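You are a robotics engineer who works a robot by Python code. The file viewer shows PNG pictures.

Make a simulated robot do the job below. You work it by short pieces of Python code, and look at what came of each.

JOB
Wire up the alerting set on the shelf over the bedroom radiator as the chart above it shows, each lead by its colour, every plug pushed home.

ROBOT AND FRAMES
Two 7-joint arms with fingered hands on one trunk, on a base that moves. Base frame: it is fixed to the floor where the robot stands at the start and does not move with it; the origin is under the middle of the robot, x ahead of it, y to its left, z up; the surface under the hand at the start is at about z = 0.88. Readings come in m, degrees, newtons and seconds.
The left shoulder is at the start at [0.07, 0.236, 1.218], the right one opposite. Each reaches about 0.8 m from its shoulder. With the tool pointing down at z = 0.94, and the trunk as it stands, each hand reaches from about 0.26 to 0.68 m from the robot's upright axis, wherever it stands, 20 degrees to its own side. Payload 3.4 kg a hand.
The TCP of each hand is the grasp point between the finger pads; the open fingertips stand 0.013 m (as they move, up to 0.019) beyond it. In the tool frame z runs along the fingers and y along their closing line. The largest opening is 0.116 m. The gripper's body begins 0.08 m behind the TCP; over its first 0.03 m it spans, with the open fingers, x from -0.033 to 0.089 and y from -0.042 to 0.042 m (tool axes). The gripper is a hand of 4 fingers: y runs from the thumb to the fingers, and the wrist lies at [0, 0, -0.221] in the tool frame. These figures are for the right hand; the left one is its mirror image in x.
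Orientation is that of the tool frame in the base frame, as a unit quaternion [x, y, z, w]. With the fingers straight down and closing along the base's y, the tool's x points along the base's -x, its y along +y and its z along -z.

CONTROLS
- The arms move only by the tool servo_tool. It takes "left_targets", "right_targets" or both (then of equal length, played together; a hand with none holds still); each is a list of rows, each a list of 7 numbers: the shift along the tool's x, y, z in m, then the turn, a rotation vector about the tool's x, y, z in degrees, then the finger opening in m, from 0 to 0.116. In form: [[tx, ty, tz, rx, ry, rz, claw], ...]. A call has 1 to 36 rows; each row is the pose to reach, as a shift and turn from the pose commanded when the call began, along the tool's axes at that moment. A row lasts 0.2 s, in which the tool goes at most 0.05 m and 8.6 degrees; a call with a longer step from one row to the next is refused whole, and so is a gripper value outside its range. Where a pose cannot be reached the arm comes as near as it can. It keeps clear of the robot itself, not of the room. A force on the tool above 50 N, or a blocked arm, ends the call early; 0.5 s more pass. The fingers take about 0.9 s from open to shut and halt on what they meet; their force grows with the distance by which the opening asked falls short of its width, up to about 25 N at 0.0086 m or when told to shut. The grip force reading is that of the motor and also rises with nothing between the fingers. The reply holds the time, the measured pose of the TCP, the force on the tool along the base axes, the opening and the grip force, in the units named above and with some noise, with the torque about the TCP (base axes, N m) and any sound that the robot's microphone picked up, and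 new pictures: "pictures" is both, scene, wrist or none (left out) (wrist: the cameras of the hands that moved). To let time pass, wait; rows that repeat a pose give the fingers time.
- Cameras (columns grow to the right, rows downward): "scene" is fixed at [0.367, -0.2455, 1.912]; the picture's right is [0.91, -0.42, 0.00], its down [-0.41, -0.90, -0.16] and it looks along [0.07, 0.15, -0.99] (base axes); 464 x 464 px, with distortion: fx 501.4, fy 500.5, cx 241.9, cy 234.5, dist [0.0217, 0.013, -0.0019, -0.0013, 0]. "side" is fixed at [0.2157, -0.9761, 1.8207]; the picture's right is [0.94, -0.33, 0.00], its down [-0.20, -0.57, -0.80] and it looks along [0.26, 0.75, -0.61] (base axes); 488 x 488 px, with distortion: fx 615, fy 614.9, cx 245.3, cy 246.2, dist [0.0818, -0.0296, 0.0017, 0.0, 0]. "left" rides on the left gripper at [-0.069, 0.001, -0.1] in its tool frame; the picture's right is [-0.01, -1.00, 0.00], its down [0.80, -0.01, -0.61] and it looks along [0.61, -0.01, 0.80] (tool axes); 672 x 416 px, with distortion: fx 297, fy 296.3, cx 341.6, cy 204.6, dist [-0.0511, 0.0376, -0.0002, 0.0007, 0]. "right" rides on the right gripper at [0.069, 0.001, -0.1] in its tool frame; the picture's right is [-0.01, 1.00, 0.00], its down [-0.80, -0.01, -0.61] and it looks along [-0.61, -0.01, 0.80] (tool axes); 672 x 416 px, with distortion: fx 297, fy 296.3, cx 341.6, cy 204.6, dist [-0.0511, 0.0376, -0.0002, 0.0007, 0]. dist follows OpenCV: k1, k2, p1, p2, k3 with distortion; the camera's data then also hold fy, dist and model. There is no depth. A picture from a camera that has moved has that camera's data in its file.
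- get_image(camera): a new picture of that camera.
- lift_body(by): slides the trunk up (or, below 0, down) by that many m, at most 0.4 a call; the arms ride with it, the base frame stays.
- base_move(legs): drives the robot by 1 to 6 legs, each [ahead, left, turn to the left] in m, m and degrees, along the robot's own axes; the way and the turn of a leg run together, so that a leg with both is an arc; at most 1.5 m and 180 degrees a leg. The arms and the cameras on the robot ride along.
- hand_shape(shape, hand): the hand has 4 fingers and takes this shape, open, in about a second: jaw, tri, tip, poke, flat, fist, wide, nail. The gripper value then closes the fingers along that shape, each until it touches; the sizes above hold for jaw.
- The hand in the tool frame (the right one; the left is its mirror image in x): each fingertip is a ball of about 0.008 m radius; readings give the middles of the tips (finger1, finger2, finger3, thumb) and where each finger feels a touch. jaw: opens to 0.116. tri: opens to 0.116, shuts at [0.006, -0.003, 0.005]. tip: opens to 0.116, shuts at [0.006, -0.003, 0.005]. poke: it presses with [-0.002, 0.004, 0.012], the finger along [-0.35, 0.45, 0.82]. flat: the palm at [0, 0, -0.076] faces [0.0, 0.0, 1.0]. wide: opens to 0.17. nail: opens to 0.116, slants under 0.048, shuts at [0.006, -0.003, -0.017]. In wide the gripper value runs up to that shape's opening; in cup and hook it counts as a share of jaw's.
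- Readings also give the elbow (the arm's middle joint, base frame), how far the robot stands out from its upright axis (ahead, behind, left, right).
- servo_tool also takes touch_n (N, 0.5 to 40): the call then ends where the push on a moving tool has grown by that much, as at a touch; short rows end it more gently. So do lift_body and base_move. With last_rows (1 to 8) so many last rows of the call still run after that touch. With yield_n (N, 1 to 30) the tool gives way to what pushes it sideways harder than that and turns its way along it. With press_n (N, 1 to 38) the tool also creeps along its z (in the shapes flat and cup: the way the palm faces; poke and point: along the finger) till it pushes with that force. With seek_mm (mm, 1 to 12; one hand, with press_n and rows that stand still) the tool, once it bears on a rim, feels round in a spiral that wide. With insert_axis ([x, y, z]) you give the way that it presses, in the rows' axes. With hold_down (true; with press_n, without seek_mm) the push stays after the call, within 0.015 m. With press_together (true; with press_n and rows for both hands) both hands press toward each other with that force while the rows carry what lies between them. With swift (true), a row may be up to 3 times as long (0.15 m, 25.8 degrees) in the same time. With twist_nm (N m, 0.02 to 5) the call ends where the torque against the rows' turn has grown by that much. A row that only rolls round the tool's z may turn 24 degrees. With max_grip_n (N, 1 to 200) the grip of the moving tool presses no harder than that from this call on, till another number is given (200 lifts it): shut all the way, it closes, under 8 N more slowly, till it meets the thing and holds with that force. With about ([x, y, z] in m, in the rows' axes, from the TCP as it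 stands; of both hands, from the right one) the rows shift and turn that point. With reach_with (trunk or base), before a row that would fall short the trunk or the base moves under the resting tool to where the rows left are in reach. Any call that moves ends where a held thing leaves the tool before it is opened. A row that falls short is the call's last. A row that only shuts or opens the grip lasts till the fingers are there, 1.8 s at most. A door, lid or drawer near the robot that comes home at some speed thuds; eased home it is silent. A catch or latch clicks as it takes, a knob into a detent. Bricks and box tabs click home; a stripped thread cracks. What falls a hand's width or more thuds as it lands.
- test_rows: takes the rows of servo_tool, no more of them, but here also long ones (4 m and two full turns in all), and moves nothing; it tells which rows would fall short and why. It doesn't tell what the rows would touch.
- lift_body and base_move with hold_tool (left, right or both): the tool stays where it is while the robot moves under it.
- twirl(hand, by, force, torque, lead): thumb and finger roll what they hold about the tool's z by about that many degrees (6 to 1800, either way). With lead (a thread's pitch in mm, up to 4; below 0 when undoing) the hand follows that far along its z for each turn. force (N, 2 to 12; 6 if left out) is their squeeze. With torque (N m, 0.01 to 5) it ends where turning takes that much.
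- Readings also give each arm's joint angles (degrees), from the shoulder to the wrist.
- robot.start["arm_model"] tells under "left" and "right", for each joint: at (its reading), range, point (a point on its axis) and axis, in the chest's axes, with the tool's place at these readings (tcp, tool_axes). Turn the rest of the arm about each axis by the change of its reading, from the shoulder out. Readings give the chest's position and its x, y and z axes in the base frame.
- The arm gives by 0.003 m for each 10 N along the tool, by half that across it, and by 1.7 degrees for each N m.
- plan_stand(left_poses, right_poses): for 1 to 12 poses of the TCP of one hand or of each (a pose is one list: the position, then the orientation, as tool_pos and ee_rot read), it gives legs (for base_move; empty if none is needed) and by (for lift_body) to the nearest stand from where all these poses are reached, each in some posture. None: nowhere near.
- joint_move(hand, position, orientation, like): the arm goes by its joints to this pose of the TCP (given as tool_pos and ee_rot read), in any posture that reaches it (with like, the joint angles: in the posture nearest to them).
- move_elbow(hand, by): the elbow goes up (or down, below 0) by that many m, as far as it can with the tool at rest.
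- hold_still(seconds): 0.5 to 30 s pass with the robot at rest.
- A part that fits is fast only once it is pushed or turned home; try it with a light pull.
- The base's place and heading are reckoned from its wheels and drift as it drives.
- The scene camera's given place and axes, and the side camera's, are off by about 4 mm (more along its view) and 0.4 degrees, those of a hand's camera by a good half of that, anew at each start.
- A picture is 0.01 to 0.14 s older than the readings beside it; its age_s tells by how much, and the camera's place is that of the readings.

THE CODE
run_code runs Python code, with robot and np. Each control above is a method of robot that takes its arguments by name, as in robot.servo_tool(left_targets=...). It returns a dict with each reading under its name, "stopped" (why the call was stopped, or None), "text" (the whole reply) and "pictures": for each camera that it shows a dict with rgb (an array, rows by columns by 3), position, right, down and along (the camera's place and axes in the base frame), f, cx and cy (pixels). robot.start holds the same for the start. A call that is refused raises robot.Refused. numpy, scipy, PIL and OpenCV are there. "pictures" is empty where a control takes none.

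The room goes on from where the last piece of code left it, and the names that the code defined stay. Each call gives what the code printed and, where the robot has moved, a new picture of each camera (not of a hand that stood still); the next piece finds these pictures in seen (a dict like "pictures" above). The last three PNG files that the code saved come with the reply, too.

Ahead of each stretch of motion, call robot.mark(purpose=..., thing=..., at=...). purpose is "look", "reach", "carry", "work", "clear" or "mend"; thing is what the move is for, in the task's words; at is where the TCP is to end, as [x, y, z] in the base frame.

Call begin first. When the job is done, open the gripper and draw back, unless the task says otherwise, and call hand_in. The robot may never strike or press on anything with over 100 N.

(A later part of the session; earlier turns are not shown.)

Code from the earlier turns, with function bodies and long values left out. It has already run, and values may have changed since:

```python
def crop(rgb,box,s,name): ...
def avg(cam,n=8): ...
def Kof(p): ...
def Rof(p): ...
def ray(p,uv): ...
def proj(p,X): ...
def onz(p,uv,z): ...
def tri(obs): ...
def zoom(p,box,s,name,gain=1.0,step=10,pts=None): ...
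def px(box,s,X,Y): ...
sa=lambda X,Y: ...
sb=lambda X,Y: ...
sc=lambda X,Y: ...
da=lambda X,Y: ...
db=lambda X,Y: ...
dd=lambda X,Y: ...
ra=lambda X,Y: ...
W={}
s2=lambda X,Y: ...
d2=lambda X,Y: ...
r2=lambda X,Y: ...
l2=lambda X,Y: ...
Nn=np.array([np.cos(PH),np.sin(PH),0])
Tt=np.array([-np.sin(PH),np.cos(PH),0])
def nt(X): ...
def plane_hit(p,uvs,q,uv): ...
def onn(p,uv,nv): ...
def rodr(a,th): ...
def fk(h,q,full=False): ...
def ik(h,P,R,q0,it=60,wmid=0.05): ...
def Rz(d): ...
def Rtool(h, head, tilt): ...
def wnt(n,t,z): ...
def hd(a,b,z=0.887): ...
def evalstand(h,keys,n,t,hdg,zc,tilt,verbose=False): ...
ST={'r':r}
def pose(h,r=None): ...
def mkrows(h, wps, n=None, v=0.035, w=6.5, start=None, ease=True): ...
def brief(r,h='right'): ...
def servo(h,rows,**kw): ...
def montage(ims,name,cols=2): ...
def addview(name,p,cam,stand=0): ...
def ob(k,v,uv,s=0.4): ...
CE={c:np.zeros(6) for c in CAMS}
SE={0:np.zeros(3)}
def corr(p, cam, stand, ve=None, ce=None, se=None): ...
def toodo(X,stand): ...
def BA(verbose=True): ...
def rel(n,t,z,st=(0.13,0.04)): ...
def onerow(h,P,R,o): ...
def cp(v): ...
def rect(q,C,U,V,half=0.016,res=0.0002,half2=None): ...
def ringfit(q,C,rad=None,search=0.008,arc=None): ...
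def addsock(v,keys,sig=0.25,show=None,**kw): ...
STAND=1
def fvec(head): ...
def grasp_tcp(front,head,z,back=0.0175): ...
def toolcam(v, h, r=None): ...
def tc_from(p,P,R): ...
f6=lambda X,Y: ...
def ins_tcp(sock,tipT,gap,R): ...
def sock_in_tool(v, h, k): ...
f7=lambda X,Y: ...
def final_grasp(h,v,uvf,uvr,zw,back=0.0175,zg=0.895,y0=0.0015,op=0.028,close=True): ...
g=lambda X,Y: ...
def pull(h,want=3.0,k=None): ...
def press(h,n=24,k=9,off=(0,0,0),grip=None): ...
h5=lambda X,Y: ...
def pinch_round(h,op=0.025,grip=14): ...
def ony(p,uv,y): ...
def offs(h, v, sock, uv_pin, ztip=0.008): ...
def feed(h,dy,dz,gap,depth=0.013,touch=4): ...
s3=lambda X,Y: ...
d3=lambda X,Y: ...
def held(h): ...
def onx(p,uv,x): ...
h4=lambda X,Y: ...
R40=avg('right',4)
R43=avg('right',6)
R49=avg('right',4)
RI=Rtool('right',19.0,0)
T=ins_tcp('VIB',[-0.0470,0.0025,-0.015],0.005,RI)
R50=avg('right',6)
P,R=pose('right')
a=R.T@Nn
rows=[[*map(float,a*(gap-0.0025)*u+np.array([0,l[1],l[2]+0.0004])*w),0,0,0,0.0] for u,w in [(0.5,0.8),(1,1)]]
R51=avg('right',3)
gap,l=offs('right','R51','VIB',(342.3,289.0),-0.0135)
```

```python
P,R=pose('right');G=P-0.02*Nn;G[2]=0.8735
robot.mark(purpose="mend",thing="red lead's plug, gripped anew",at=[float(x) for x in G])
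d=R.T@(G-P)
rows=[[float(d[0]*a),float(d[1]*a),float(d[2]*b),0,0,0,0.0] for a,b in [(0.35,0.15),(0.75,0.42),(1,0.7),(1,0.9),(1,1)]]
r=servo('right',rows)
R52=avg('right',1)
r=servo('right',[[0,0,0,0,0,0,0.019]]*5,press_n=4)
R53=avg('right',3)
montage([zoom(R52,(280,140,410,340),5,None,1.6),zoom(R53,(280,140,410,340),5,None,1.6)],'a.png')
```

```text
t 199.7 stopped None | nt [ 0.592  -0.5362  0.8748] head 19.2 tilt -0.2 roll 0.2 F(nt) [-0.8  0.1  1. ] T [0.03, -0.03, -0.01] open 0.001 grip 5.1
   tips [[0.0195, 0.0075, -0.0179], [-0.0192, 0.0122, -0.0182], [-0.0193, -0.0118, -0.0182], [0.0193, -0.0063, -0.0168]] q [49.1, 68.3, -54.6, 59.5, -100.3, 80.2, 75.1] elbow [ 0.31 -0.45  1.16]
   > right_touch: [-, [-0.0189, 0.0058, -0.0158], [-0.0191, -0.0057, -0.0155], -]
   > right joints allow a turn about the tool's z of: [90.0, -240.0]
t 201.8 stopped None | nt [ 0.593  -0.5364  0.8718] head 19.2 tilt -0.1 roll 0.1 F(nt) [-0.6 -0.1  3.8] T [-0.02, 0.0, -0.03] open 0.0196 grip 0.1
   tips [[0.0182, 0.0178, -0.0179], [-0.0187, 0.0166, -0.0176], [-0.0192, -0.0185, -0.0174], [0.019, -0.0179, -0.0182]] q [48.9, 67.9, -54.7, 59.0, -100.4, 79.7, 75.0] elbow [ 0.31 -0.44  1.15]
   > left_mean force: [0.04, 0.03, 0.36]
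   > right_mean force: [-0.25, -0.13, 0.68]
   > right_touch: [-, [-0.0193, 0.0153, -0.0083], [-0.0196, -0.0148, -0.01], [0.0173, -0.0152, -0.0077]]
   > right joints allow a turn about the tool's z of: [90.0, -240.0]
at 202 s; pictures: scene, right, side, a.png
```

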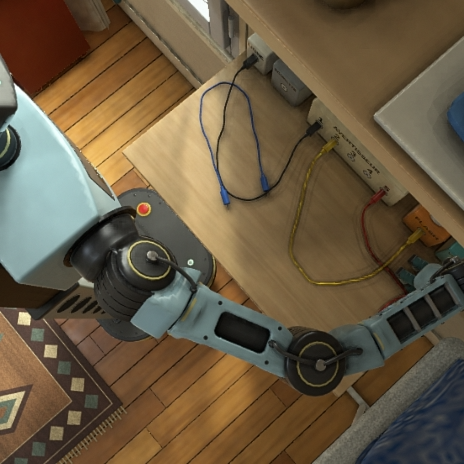

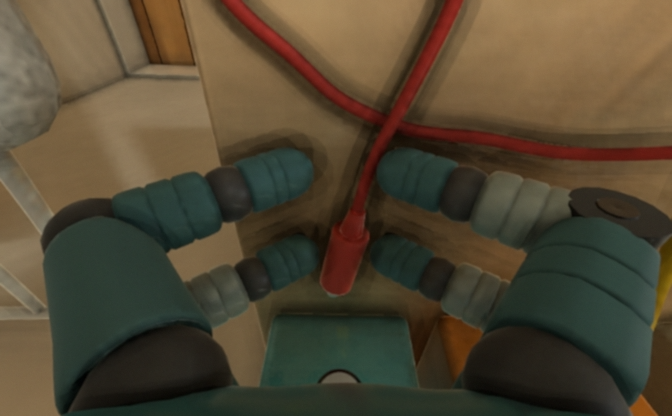

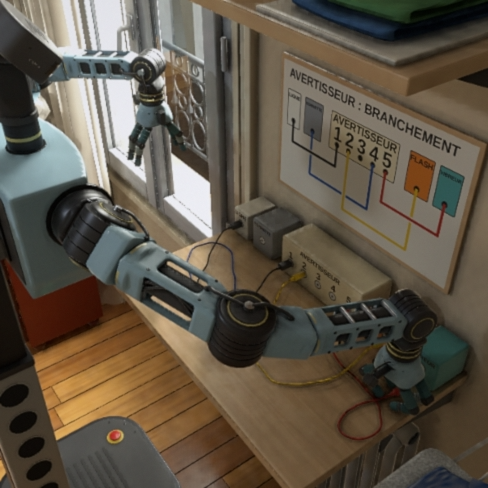

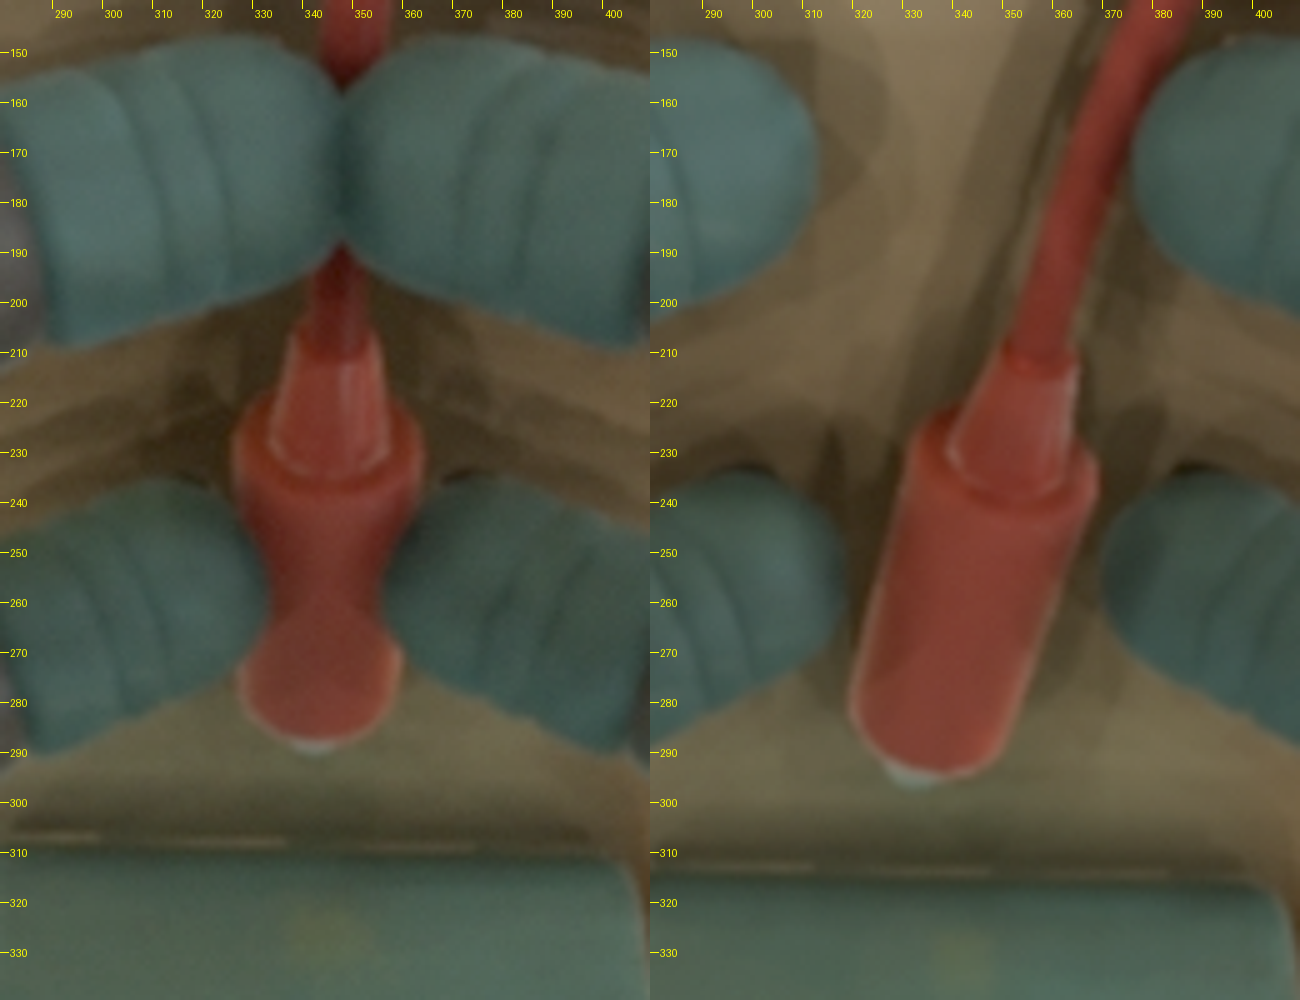

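```python
def frontedge(p,col='red',v0=270,v1=305):
    a=p['rgb'].astype(float)
    m=(a[...,0]-a[...,1]*1.25)/(a[...,0]+a[...,1]+10) if col=='red' else (a[...,2]-a[...,0])/(a[...,0]+a[...,2]+10)
    sub=m[v0:v1,315:375];hi=np.percentile(sub,92);lo=np.percentile(sub,25);w=np.clip((sub-lo)/(hi-lo),0,1)
    uu=np.arange(315,375);rowm=(w>0.5).sum(1);vb=np.max(np.nonzero(rowm>4)[0])
    b=np.clip((w[vb-9:vb-3]-0.3)/0.4,0,1);u=(b*uu).sum()/b.sum()
    c=w[:,int(round(u))-315-2:int(round(u))-315+3].mean(1);k=np.max(np.nonzero(c>0.5)[0])
    return round(u,2),round(v0+k+(c[k]-0.5)/(c[k]-c[k+1]),2)
for p in [R40,R43,R49,R50,R51]: print(frontedge(p))
r=servo('right',[[0,0,0,0,0,0,0.0]]*5,press_n=4,max_grip_n=8)
R54=avg('right',1);e0=frontedge(R54);print('front at grasp',e0)
if held('right') and 289<e0[1]<299:
    P,R=pose('right');T=wnt(0.6115,-0.5358,0.9062+0.0015)
    robot.mark(purpose="carry",thing="red lead's plug to the VIBREUR socket",at=[float(x) for x in T])
    d=R.T@(T-P)
    rows=[[float(d[0]*a),float(d[1]*a),float(d[2]*b),0,0,0,0.0] for a,b in [(0,0.12),(0.1,0.35),(0.35,0.62),(0.7,0.88),(1,1)]]
    r=servo('right',rows)
R55=avg('right',2);addview('R55',R55,'right',1);print('front now',frontedge(R55))
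montage([zoom(R54,(295,200,395,340),6,None,1.6),zoom(R55,(295,200,395,340),6,None,1.6)],'a.png')
```

```text
(np.float64(343.46), np.float64(294.94))
(np.float64(344.78), np.float64(294.67))
(np.float64(341.08), np.float64(294.94))
(np.float64(347.85), np.float64(303.73))
(np.float64(342.94), np.float64(288.78))
t 203.4 stopped None | nt [ 0.5936 -0.5367  0.8704] head 19.3 tilt -0.1 roll 0.2 F(nt) [ 0.6 -0.2  3.7] T [-0.02, 0.03, 0.02] open 0.0028 grip 8.3
   tips [[0.0186, 0.0093, -0.0182], [-0.0199, 0.011, -0.0183], [-0.0186, -0.0128, -0.0185], [0.0197, -0.008, -0.0181]] q [49.0, 67.7, -54.7, 58.7, -100.5, 79.7, 74.9] elbow [ 0.31 -0.44  1.15]
   > left_mean force: [0.06, 0.03, 0.08]
   > right_mean force: [-0.03, 0.12, 3.8]
   > right_touch: [[0.0175, 0.0035, -0.0109], [-0.0181, 0.0066, -0.0172], [-0.0189, -0.0065, -0.0177], [0.0162, -0.0021, -0.0097]]
   > right joints allow a turn about the tool's z of: [90.0, -240.0]
front at grasp (np.float64(342.55), np.float64(296.85))
t 205.8 stopped None | nt [ 0.6121 -0.5344  0.9066] head 19.2 tilt -0.2 roll 0.3 F(nt) [ 0.4 -0.2  0.4] T [0.03, 0.01, -0.02] open 0.0027 grip 8.2
   tips [[0.0191, 0.008, -0.0173], [-0.0199, 0.011, -0.0183], [-0.0186, -0.0128, -0.0185], [0.0194, -0.0072, -0.0169]] q [55.0, 65.9, -54.0, 56.6, -103.0, 85.5, 74.5] elbow [ 0.32 -0.44  1.16]
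   > right_touch: [-, [-0.018, 0.0073, -0.0162], [-0.0192, -0.0074, -0.0165], -]
   > right joints allow a turn about the tool's z of: [100.0, -240.0]
front now (np.float64(341.95), np.float64(296.68))
at 206 s; pictures: scene, right, side, a.png
```

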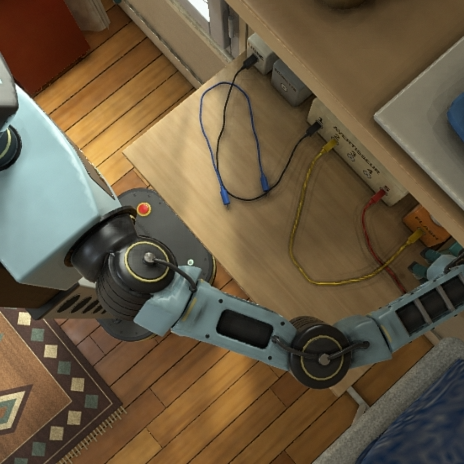

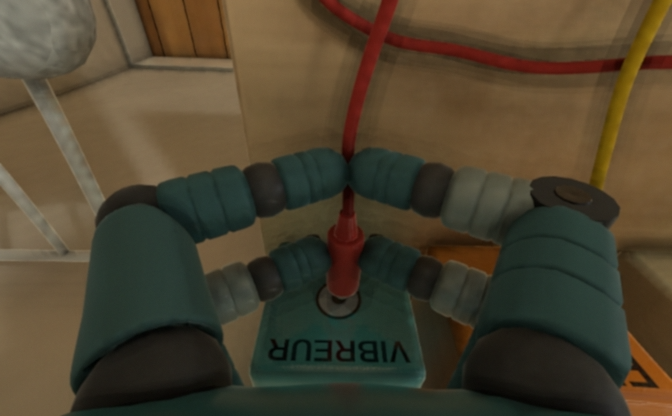

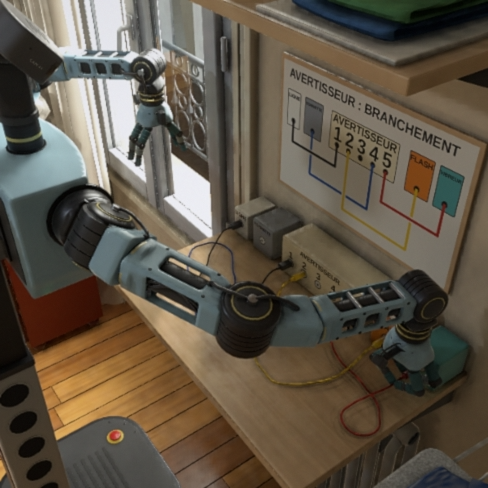

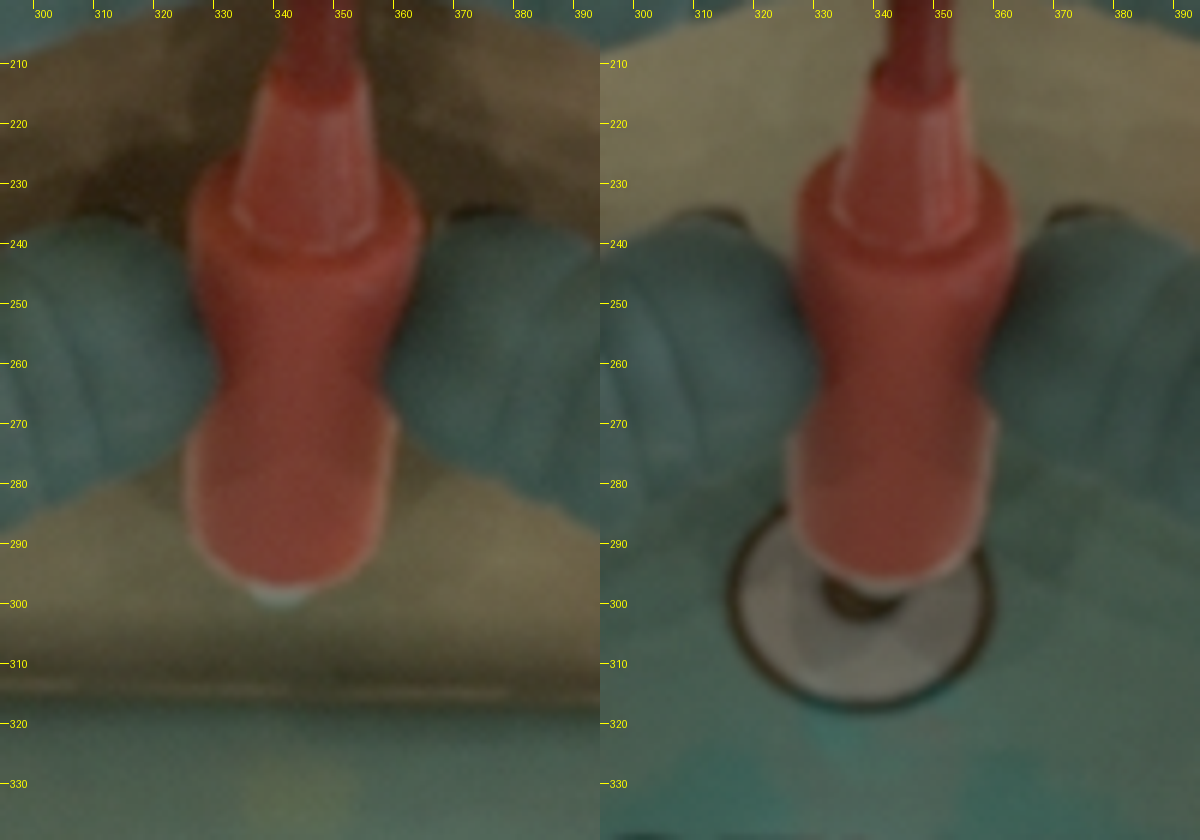

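```python
robot.mark(purpose="work",thing="red lead's plug into the VIBREUR socket",at=[float(x) for x in ins_tcp('VIB',[-0.039,0.001,-0.015],0,RI)])
P,R=pose('right');a=R.T@Nn;off=np.array([0,-0.0013,0.0001]);n0=nt(P)[0]
rows=[[*map(float,a*x+off),0,0,0,0.0] for x in np.r_[0.0003,np.arange(0.0015,0.0125,0.0015)]]
r=servo('right',rows,touch_n=3);adv=nt(r['right_tool_pos'])[0]-n0;print('advanced',adv)
R56=avg('right',1);e1=frontedge(R56);print(e1)
if adv>0.0045 and held('right') and e1[1]>293.5:
    r=servo('right',[[0,0,0.0005,0,0,0,0.0]]*2,max_grip_n=20)
    if held('right'): r=press('right',20,9)
R57=avg('right',2)
montage([zoom(R56,(295,200,395,340),6,None,1.6),zoom(R57,(295,200,395,340),6,None,1.6)],'a.png')
```

```text
t 207.9 stopped stopped in row 8 (right hand): the force on the tool changed by as much as was asked; the commanded pose now lies on the row's line, as far along as the tool got | nt [ 0.6173 -0.536   0.9065] head 19.2 tilt -0.1 roll 0.1 F(nt) [-1.8  0.1 -0.8] T [0.02, -0.02, 0.02] open 0.0024 grip 7.7
   tips [[0.019, 0.0073, -0.0168], [-0.0199, 0.011, -0.0183], [-0.0195, -0.0114, -0.0197], [0.0194, -0.0072, -0.0169]] q [56.5, 63.9, -54.2, 53.4, -104.2, 85.7, 73.2] elbow [ 0.33 -0.44  1.16]
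   > right_touch: [-, [-0.0184, 0.0068, -0.0169], [-0.0197, -0.0065, -0.0172], -]
   > right joints allow a turn about the tool's z of: [100.0, -240.0]
   > stopped in row 8 (right hand): the force on the tool changed by as much as was asked; the commanded pose now lies on the row's line, as far along as the tool got
advanced 0.005265257236426346
(np.float64(342.89), np.float64(294.54))
t 208.7 stopped None | nt [ 0.6174 -0.536   0.9068] head 19.2 tilt -0.1 roll 0.1 F(nt) [-0.9 -0.2  1. ] T [0.0, -0.02, 0.01] open 0.0008 grip 20.6
   tips [[0.0189, 0.0054, -0.0183], [-0.0199, 0.0107, -0.0187], [-0.0193, -0.0114, -0.0188], [0.0195, -0.0048, -0.0187]] q [56.5, 63.9, -54.2, 53.4, -104.1, 85.7, 73.2] elbow [ 0.33 -0.44  1.16]
   > right_touch: [-, [-0.0181, 0.0062, -0.0171], [-0.019, -0.0067, -0.0171], -]
   > right joints allow a turn about the tool's z of: [100.0, -240.0]
t 210.8 stopped None | nt [ 0.6252 -0.5386  0.9067] head 19.2 tilt 0.0 roll 0.1 F(nt) [-15.2   2.8  -1.2] T [0.04, -0.29, 0.08] open 0.0007 grip 20.1
   tips [[0.0189, 0.0054, -0.0183], [-0.0199, 0.0107, -0.0187], [-0.0193, -0.0114, -0.0188], [0.0195, -0.0048, -0.0187]] q [59.1, 60.4, -54.7, 48.0, -106.0, 85.9, 71.1] elbow [ 0.34 -0.43  1.16]
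   > left_mean force: [0.01, -0.17, 0.15]
   > right_mean force: [-10.4, -1.47, 0.43]
   > right_touch: [-, [-0.0181, 0.0076, -0.0168], [-0.0192, -0.0063, -0.0168], -]
   > right joints allow a turn about the tool's z of: [100.0, -240.0]
   > heard: snap
at 211 s; pictures: scene, right, side, a.png
```

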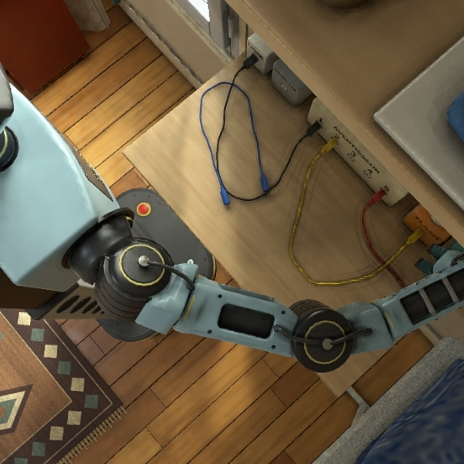

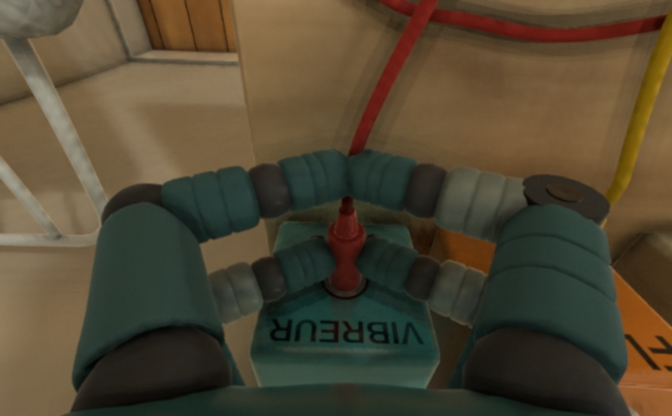

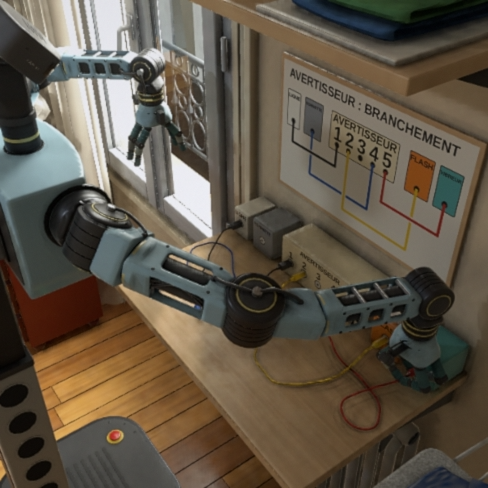

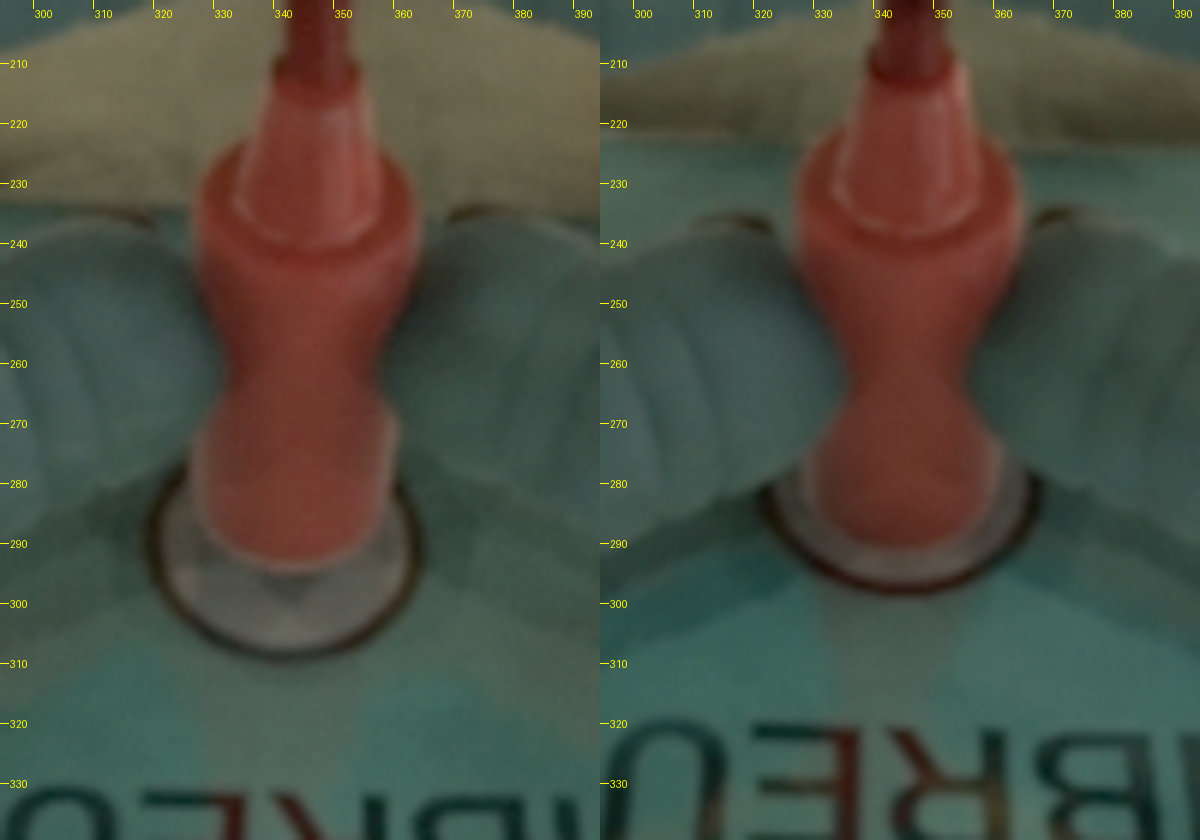

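```python
KN=2000.
r=pull('right',3.0)
R58=avg('right',3);S4=avg('scene',8);D7=avg('side',8);L8=avg('left',8)
zoom(R58,(295,200,395,340),5,'a.png',1.6)
montage([zoom(S4,(200,150,290,220),9,None,1.4),zoom(D7,(180,280,260,335),10,None,1.4),zoom(L8,(235,295,335,360),8,None,1.4)],'b.png')
```

```text
back 0.009117037158399718
t 211.8 stopped None | nt [ 0.6238 -0.5357  0.9052] head 19.2 tilt -0.1 roll 0.2 F(nt) [ 3.5 -0.5  0. ] T [0.02, -0.02, 0.0] open 0.0007 grip 20.1
   tips [[0.019, 0.0057, -0.0181], [-0.0199, 0.0107, -0.0187], [-0.0193, -0.0114, -0.0188], [0.0195, -0.0048, -0.0187]] q [57.6, 62.5, -54.3, 51.3, -104.9, 85.9, 72.5] elbow [ 0.34 -0.43  1.16]
   > left_mean force: [-0.09, 0.06, -0.27]
   > right_mean force: [1.56, 0.2, 0.4]
   > right_touch: [-, [-0.0171, 0.0066, -0.0164], [-0.0194, -0.0059, -0.0175], -]
   > right joints allow a turn about the tool's z of: [100.0, -240.0]
at 212 s; pictures: scene, side, a.png, b.png
```

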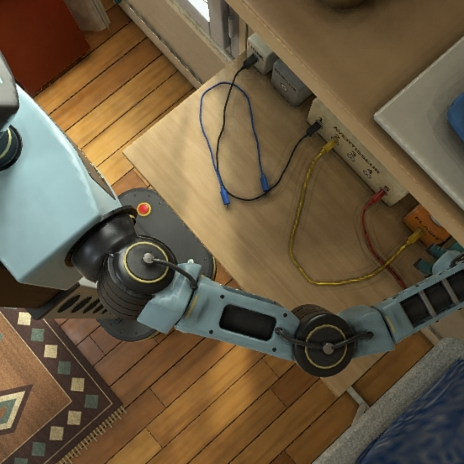

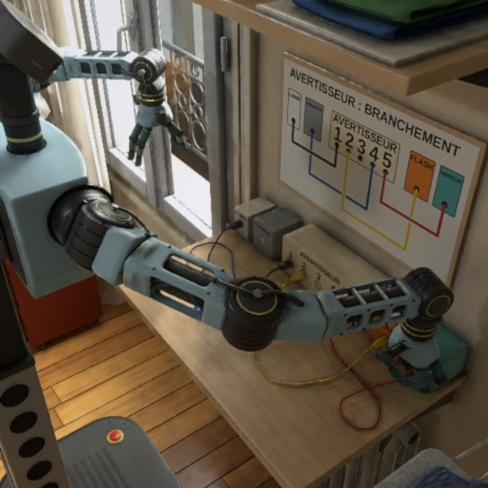

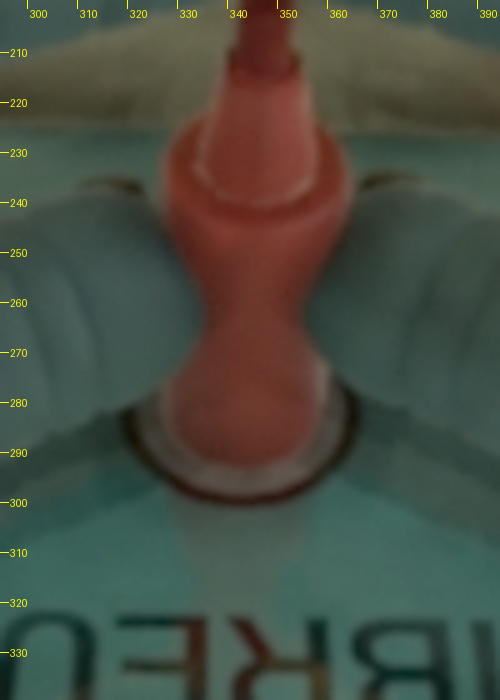

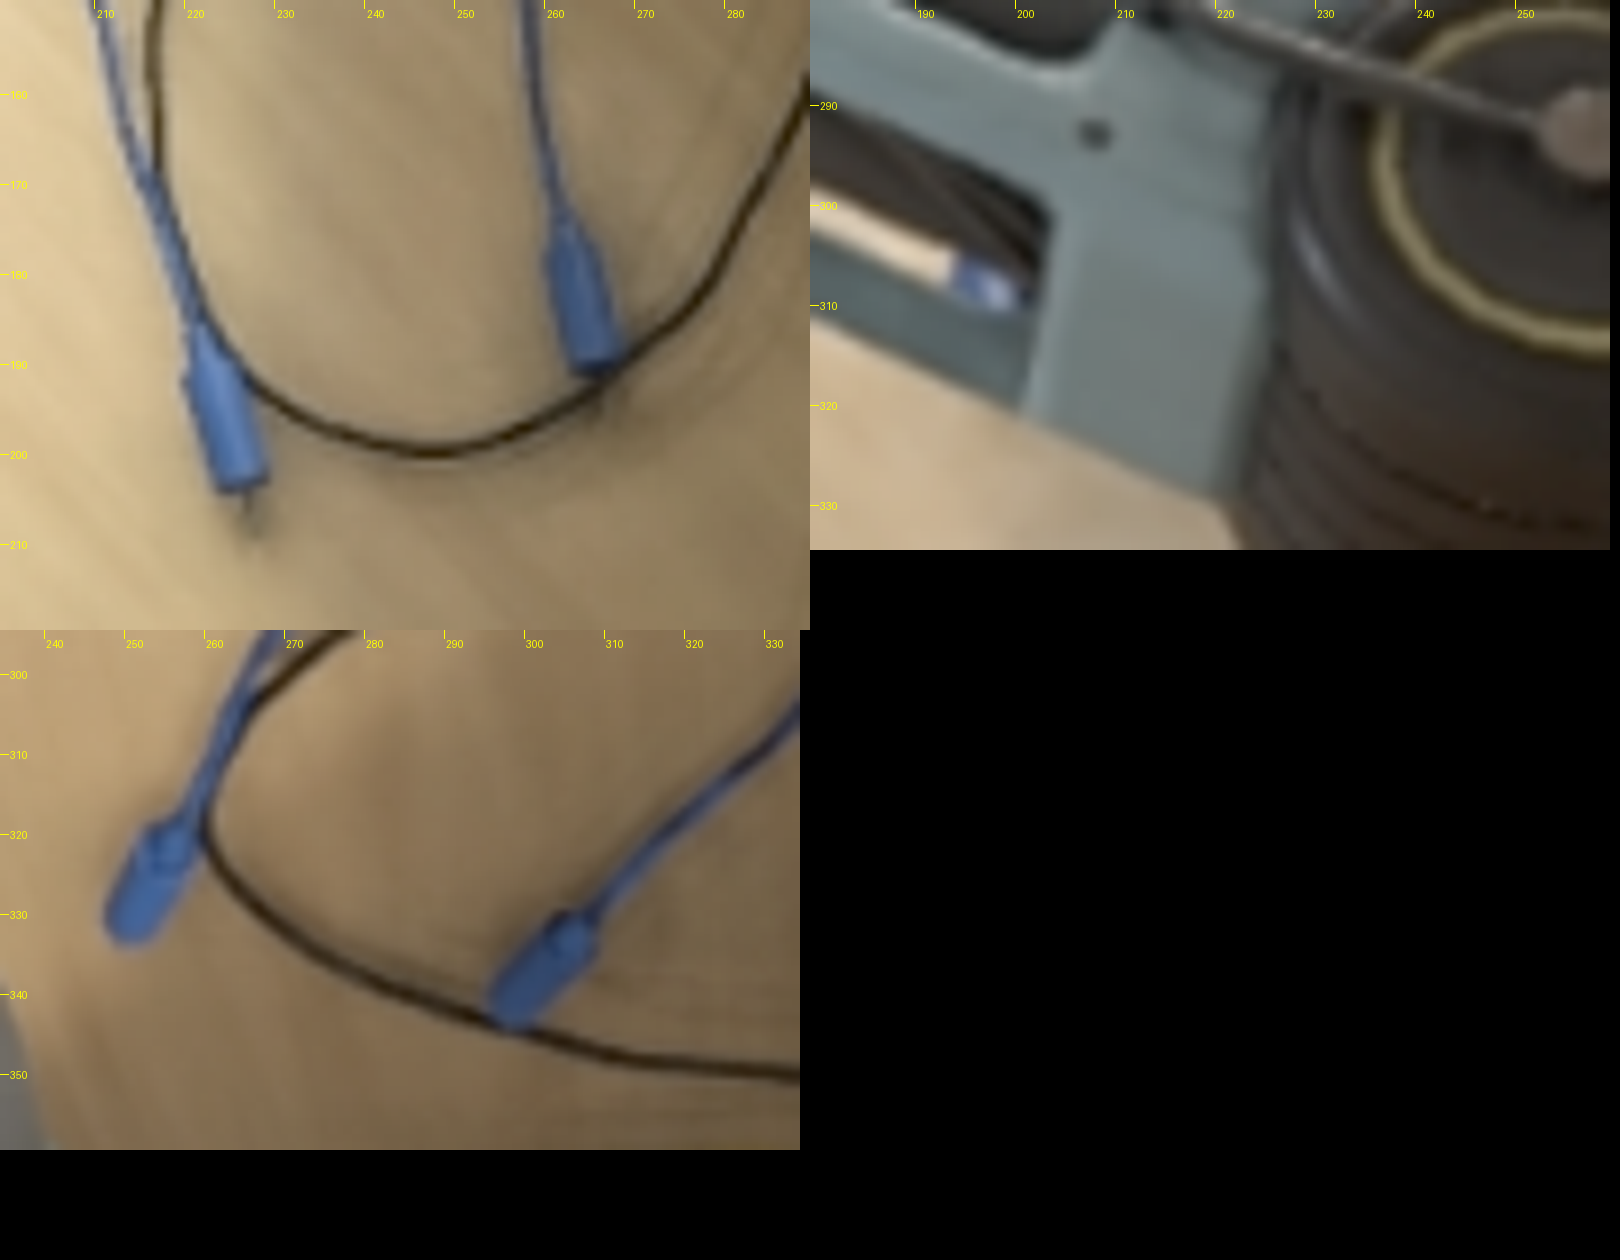

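```python
qS=corr(S4,'scene',0);s4=lambda X,Y:px((200,150),9,X,Y)
FB1=onz(qS,s4(597,372),0.887);BB1=onz(qS,s4(567,248),0.887);hb1=np.degrees(np.arctan2(*(FB1-BB1)[[1,0]]))
FB2=onz(qS,s4(243,488),0.887);BB2=onz(qS,s4(209,368),0.887);hb2=np.degrees(np.arctan2(*(FB2-BB2)[[1,0]]))
print(nt(FB1),hb1,nt(FB2),hb2)
P,R=pose('right');Gr=wnt(0.47,-0.29,1.05)
robot.mark(purpose="clear",thing="red lead's plug in the VIBREUR socket",at=[float(x) for x in Gr])
r=servo('right',[[0,0,0,0,0,0,0.026]])
r=robot.hand_shape(shape='nail',hand='left');ST['r']=r;ST['left_open']=0.116
shift=np.array([-0.010,-0.314])
G=FB1-fvec(hb1)*0.038;G[2]=0.955;Gl=G-shift[0]*Nn-shift[1]*Tt;print(nt(G),nt(Gl))
P,R=pose('right')
rr=mkrows('right',[(P-0.016*Nn+[0,0,0.035],R,0.026),(wnt(0.55,-0.45,1.02),Rtool('right',35,0),0.045),(Gr,Rtool('right',50,0),0.07)],n=15)
lr=mkrows('left',[(Gl,Rtool('left',hb1,0),0.026)],n=15)
tx=robot.test_rows(left_targets=lr,right_targets=rr)['text'];print(tx)
if tx.startswith('every'):
    r=robot.servo_tool(left_targets=lr,right_targets=rr);ST['r']=r;ST['left_open']=0.026;ST['right_open']=0.07;brief(r,'right');brief(r,'left');print(r['stands out'],r['robot x, y, heading'])
```

```text
[ 0.4897 -0.1736  0.887 ] -101.92212438887276 [ 0.4094 -0.1396  0.887 ] -99.03879072277563
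t 213.1 stopped None | nt [ 0.622  -0.5362  0.905 ] head 19.2 tilt -0.2 roll 0.3 F(nt) [-0.9 -0.6  0. ] T [0.03, -0.04, -0.01] open 0.0257 grip 0.2
   tips [[0.0187, 0.0209, -0.017], [-0.0189, 0.0214, -0.0172], [-0.0189, -0.0208, -0.0167], [0.0193, -0.0208, -0.017]] q [57.6, 62.5, -54.4, 51.4, -104.9, 86.0, 72.5] elbow [ 0.34 -0.43  1.16]
   > left_mean force: [0.1, -0.03, 0.02]
   > right_mean force: [1.52, 0.17, 0.16]
   > right joints allow a turn about the tool's z of: [100.0, -240.0]
[ 0.508  -0.1402  0.955 ] [0.518  0.1738 0.955 ]
every row is in reach
left fingertips at the last pose, as now bent (base frame): [[0.385, 0.348, 0.949], [0.377, 0.311, 0.949], [0.506, 0.284, 0.95], [0.514, 0.321, 0.95]]
right fingertips at the last pose, as now bent (base frame): [[0.505, -0.142, 1.067], [0.53, -0.113, 1.067], [0.562, -0.14, 1.067], [0.537, -0.169, 1.067]]
t 218.0 stopped None | nt [ 0.4715 -0.2887  1.0492] head 49.7 tilt -0.2 roll -0.4 F(nt) [ 0.4 -0.1 -0.9] T [0.02, 0.01, 0.05] open 0.07 grip 0.1
   tips [[0.0185, 0.0436, 0.0031], [-0.0189, 0.0432, 0.0033], [-0.0192, -0.0429, 0.0034], [0.0188, -0.0431, 0.0031]] q [55.6, 90.1, -45.3, 133.1, -83.4, 97.8, 100.6] elbow [ 0.23 -0.47  1.23]
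   > left joints allow a turn about the tool's z of: [210.0, -120.0]
   > right joints allow a turn about the tool's z of: [70.0, -270.0]
t 218.0 stopped None | nt [0.5195 0.1741 0.9542] head -101.7 tilt -0.0 roll -0.3 F(nt) [-0.7 -0.7 -0.8] T [0.01, -0.05, 0.01] open 0.0262 grip 0.0
   tips [[-0.0198, 0.0205, -0.0181], [0.0187, 0.0205, -0.0185], [0.0191, -0.0209, -0.0186], [-0.0185, -0.0212, -0.0169]] q [89.5, 47.8, -98.4, 121.9, -95.3, 82.5, 46.0] elbow [0.41 0.46 1.21]
   > left joints allow a turn about the tool's z of: [210.0, -120.0]
   > right joints allow a turn about the tool's z of: [70.0, -270.0]
[0.464, 0.263, 0.483, 0.575] [0.1196, 0.0713, 16.9]
at 218 s; pictures: scene, right, left, side
```

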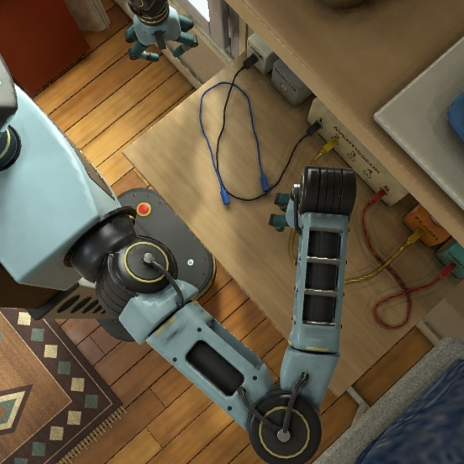

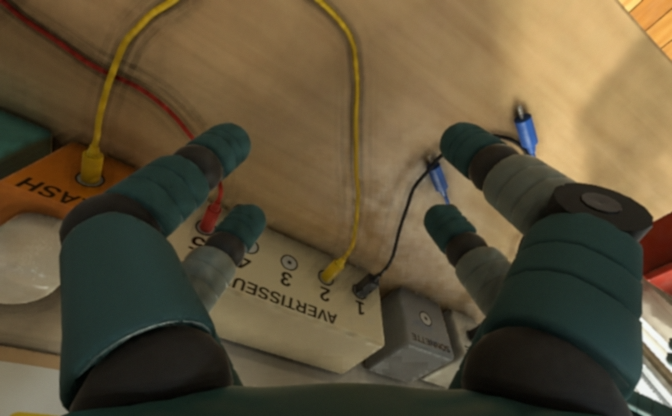

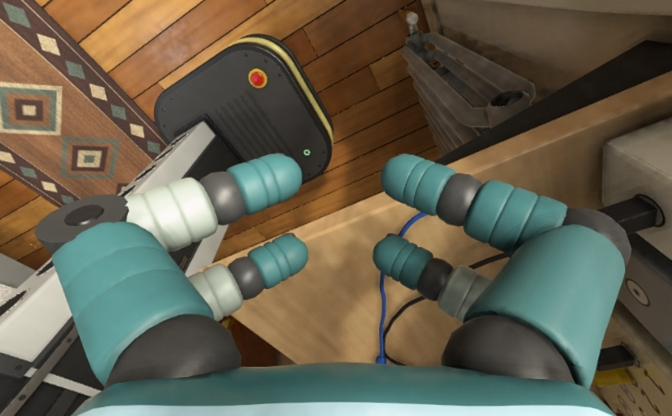

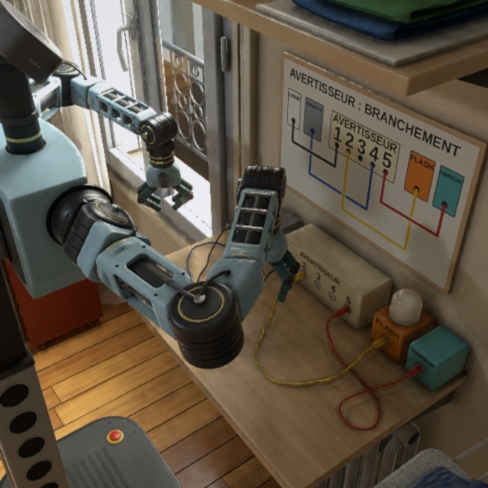

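```python
import inspect
ps=avg('scene',4)
print(ps.keys())
```

```text
dict_keys(['position', 'right', 'down', 'along', 'f', 'cx', 'cy', 'fy', 'dist', 'model', 'age_s', 'rgb'])
at 218 s; pictures: none, as the robot has not moved
```

```python
ps=avg('scene',8);pd_=avg('side',8);pl=avg('left',4)
zoom(ps,(0,0,464,464),2,'a.png',1.2,step=50)
zoom(pd_,(0,0,488,488),2,'b.png',1.2,step=50)
zoom(pl,(0,0,672,416),2,'c.png',1.2,step=50)
print(pose('left'),pose('right'))
print(SE,STAND,CE)
```

```text
(array([0.447 , 0.3168, 0.9542]), array([[-0.2027, -0.9792,  0.0056],
       [-0.9792,  0.2027, -0.0006],
       [-0.0006, -0.0056, -1.    ]])) (array([ 0.5348, -0.1401,  1.0492]), array([[-0.6469, -0.7626,  0.0034],
       [-0.7626,  0.6468, -0.0073],
       [ 0.0034, -0.0073, -1.    ]]))
{0: array([0., 0., 0.]), 1: array([-0.0002, -0.0019,  0.0019])} 1 {'scene': array([-0.0033, -0.0008, -0.0015,  0.0016, -0.0016, -0.0009]), 'side': array([-0.0008,  0.0007,  0.0037,  0.0009, -0.0053,  0.0006]), 'right': array([-0.0009,  0.0011,  0.0046, -0.0017, -0.0002, -0.0033]), 'left': array([ 0.0006, -0.0003, -0.0027,  0.0003, -0.0003, -0.001 ])}
at 218 s; pictures: a.png, b.png, c.png
```

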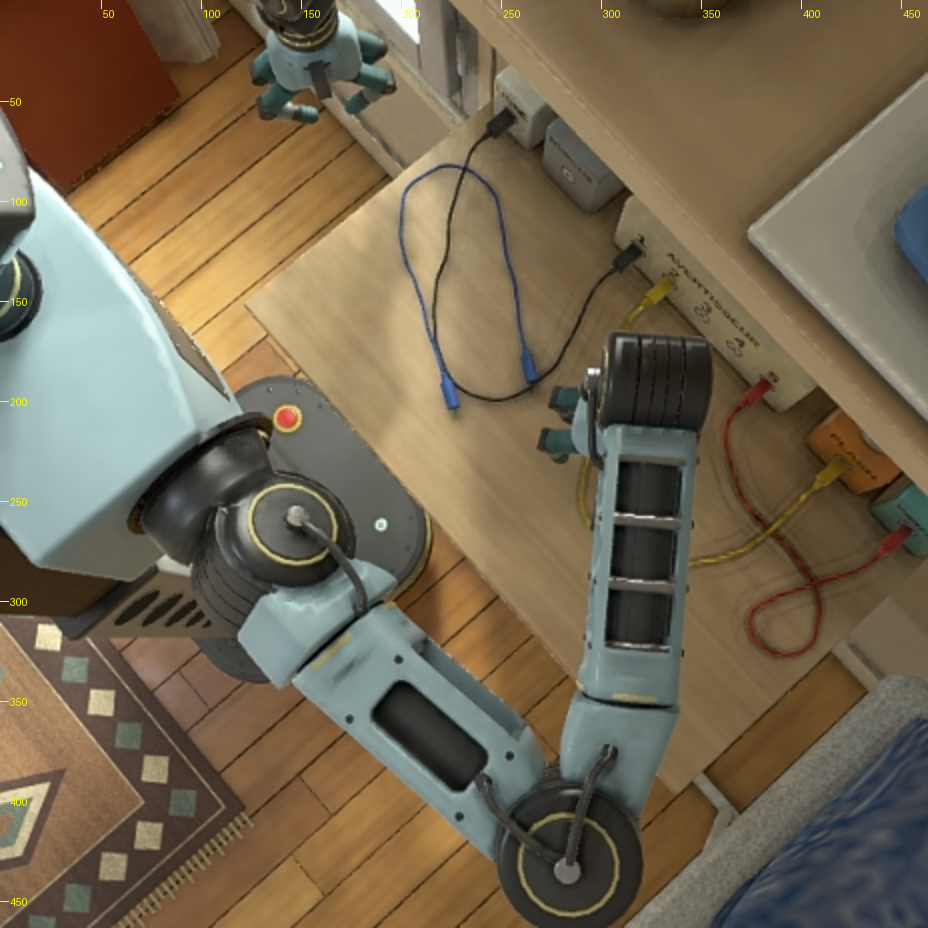

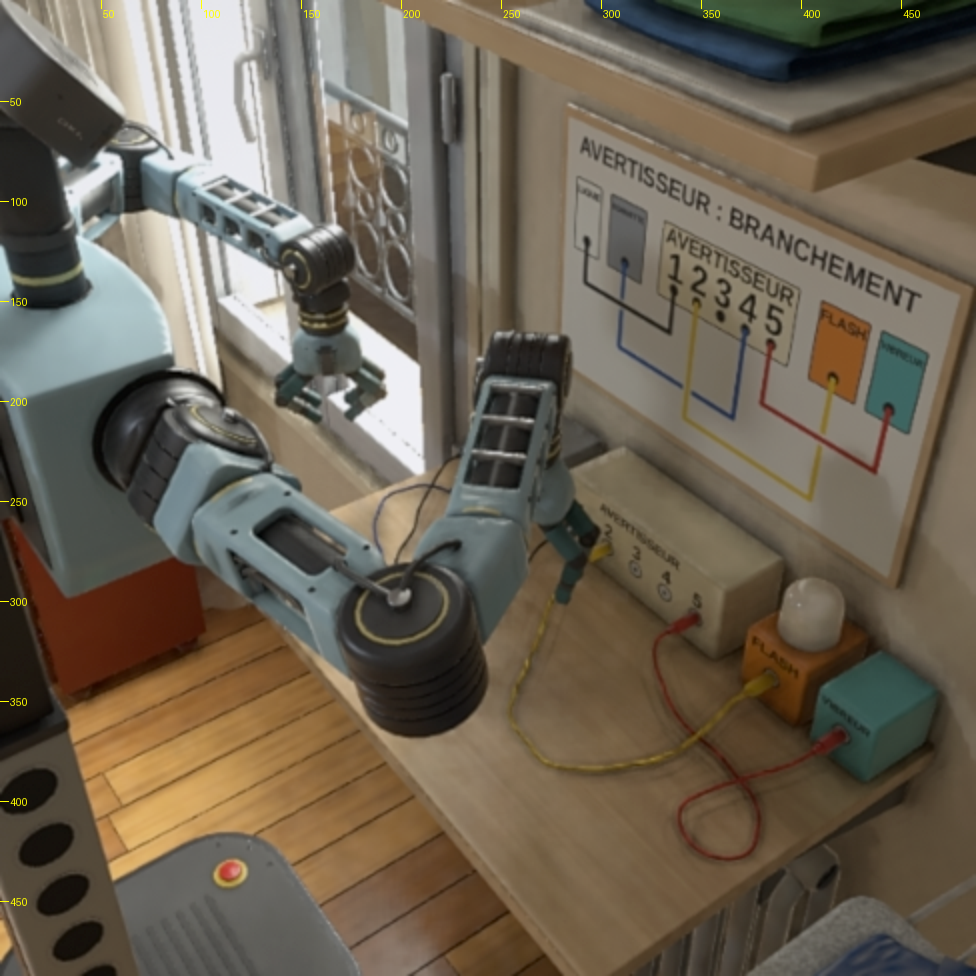

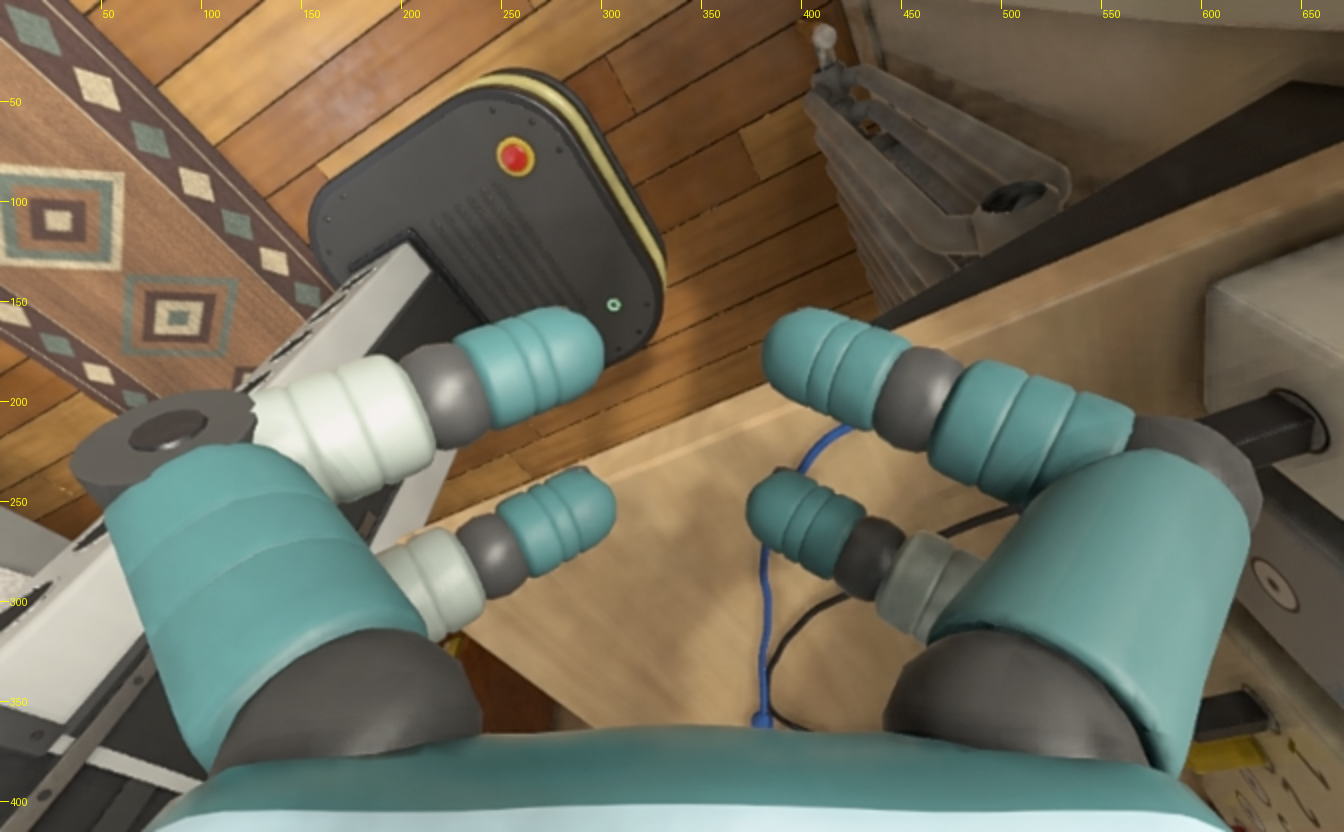

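```python
ps=avg('scene',16)
zoom(ps,(185,40,335,220),6,'a.png',1.3,step=10)
zoom(ps,(205,160,285,215),14,'b.png',1.3,step=5)
```

```text
at 218 s; pictures: a.png, b.png
```

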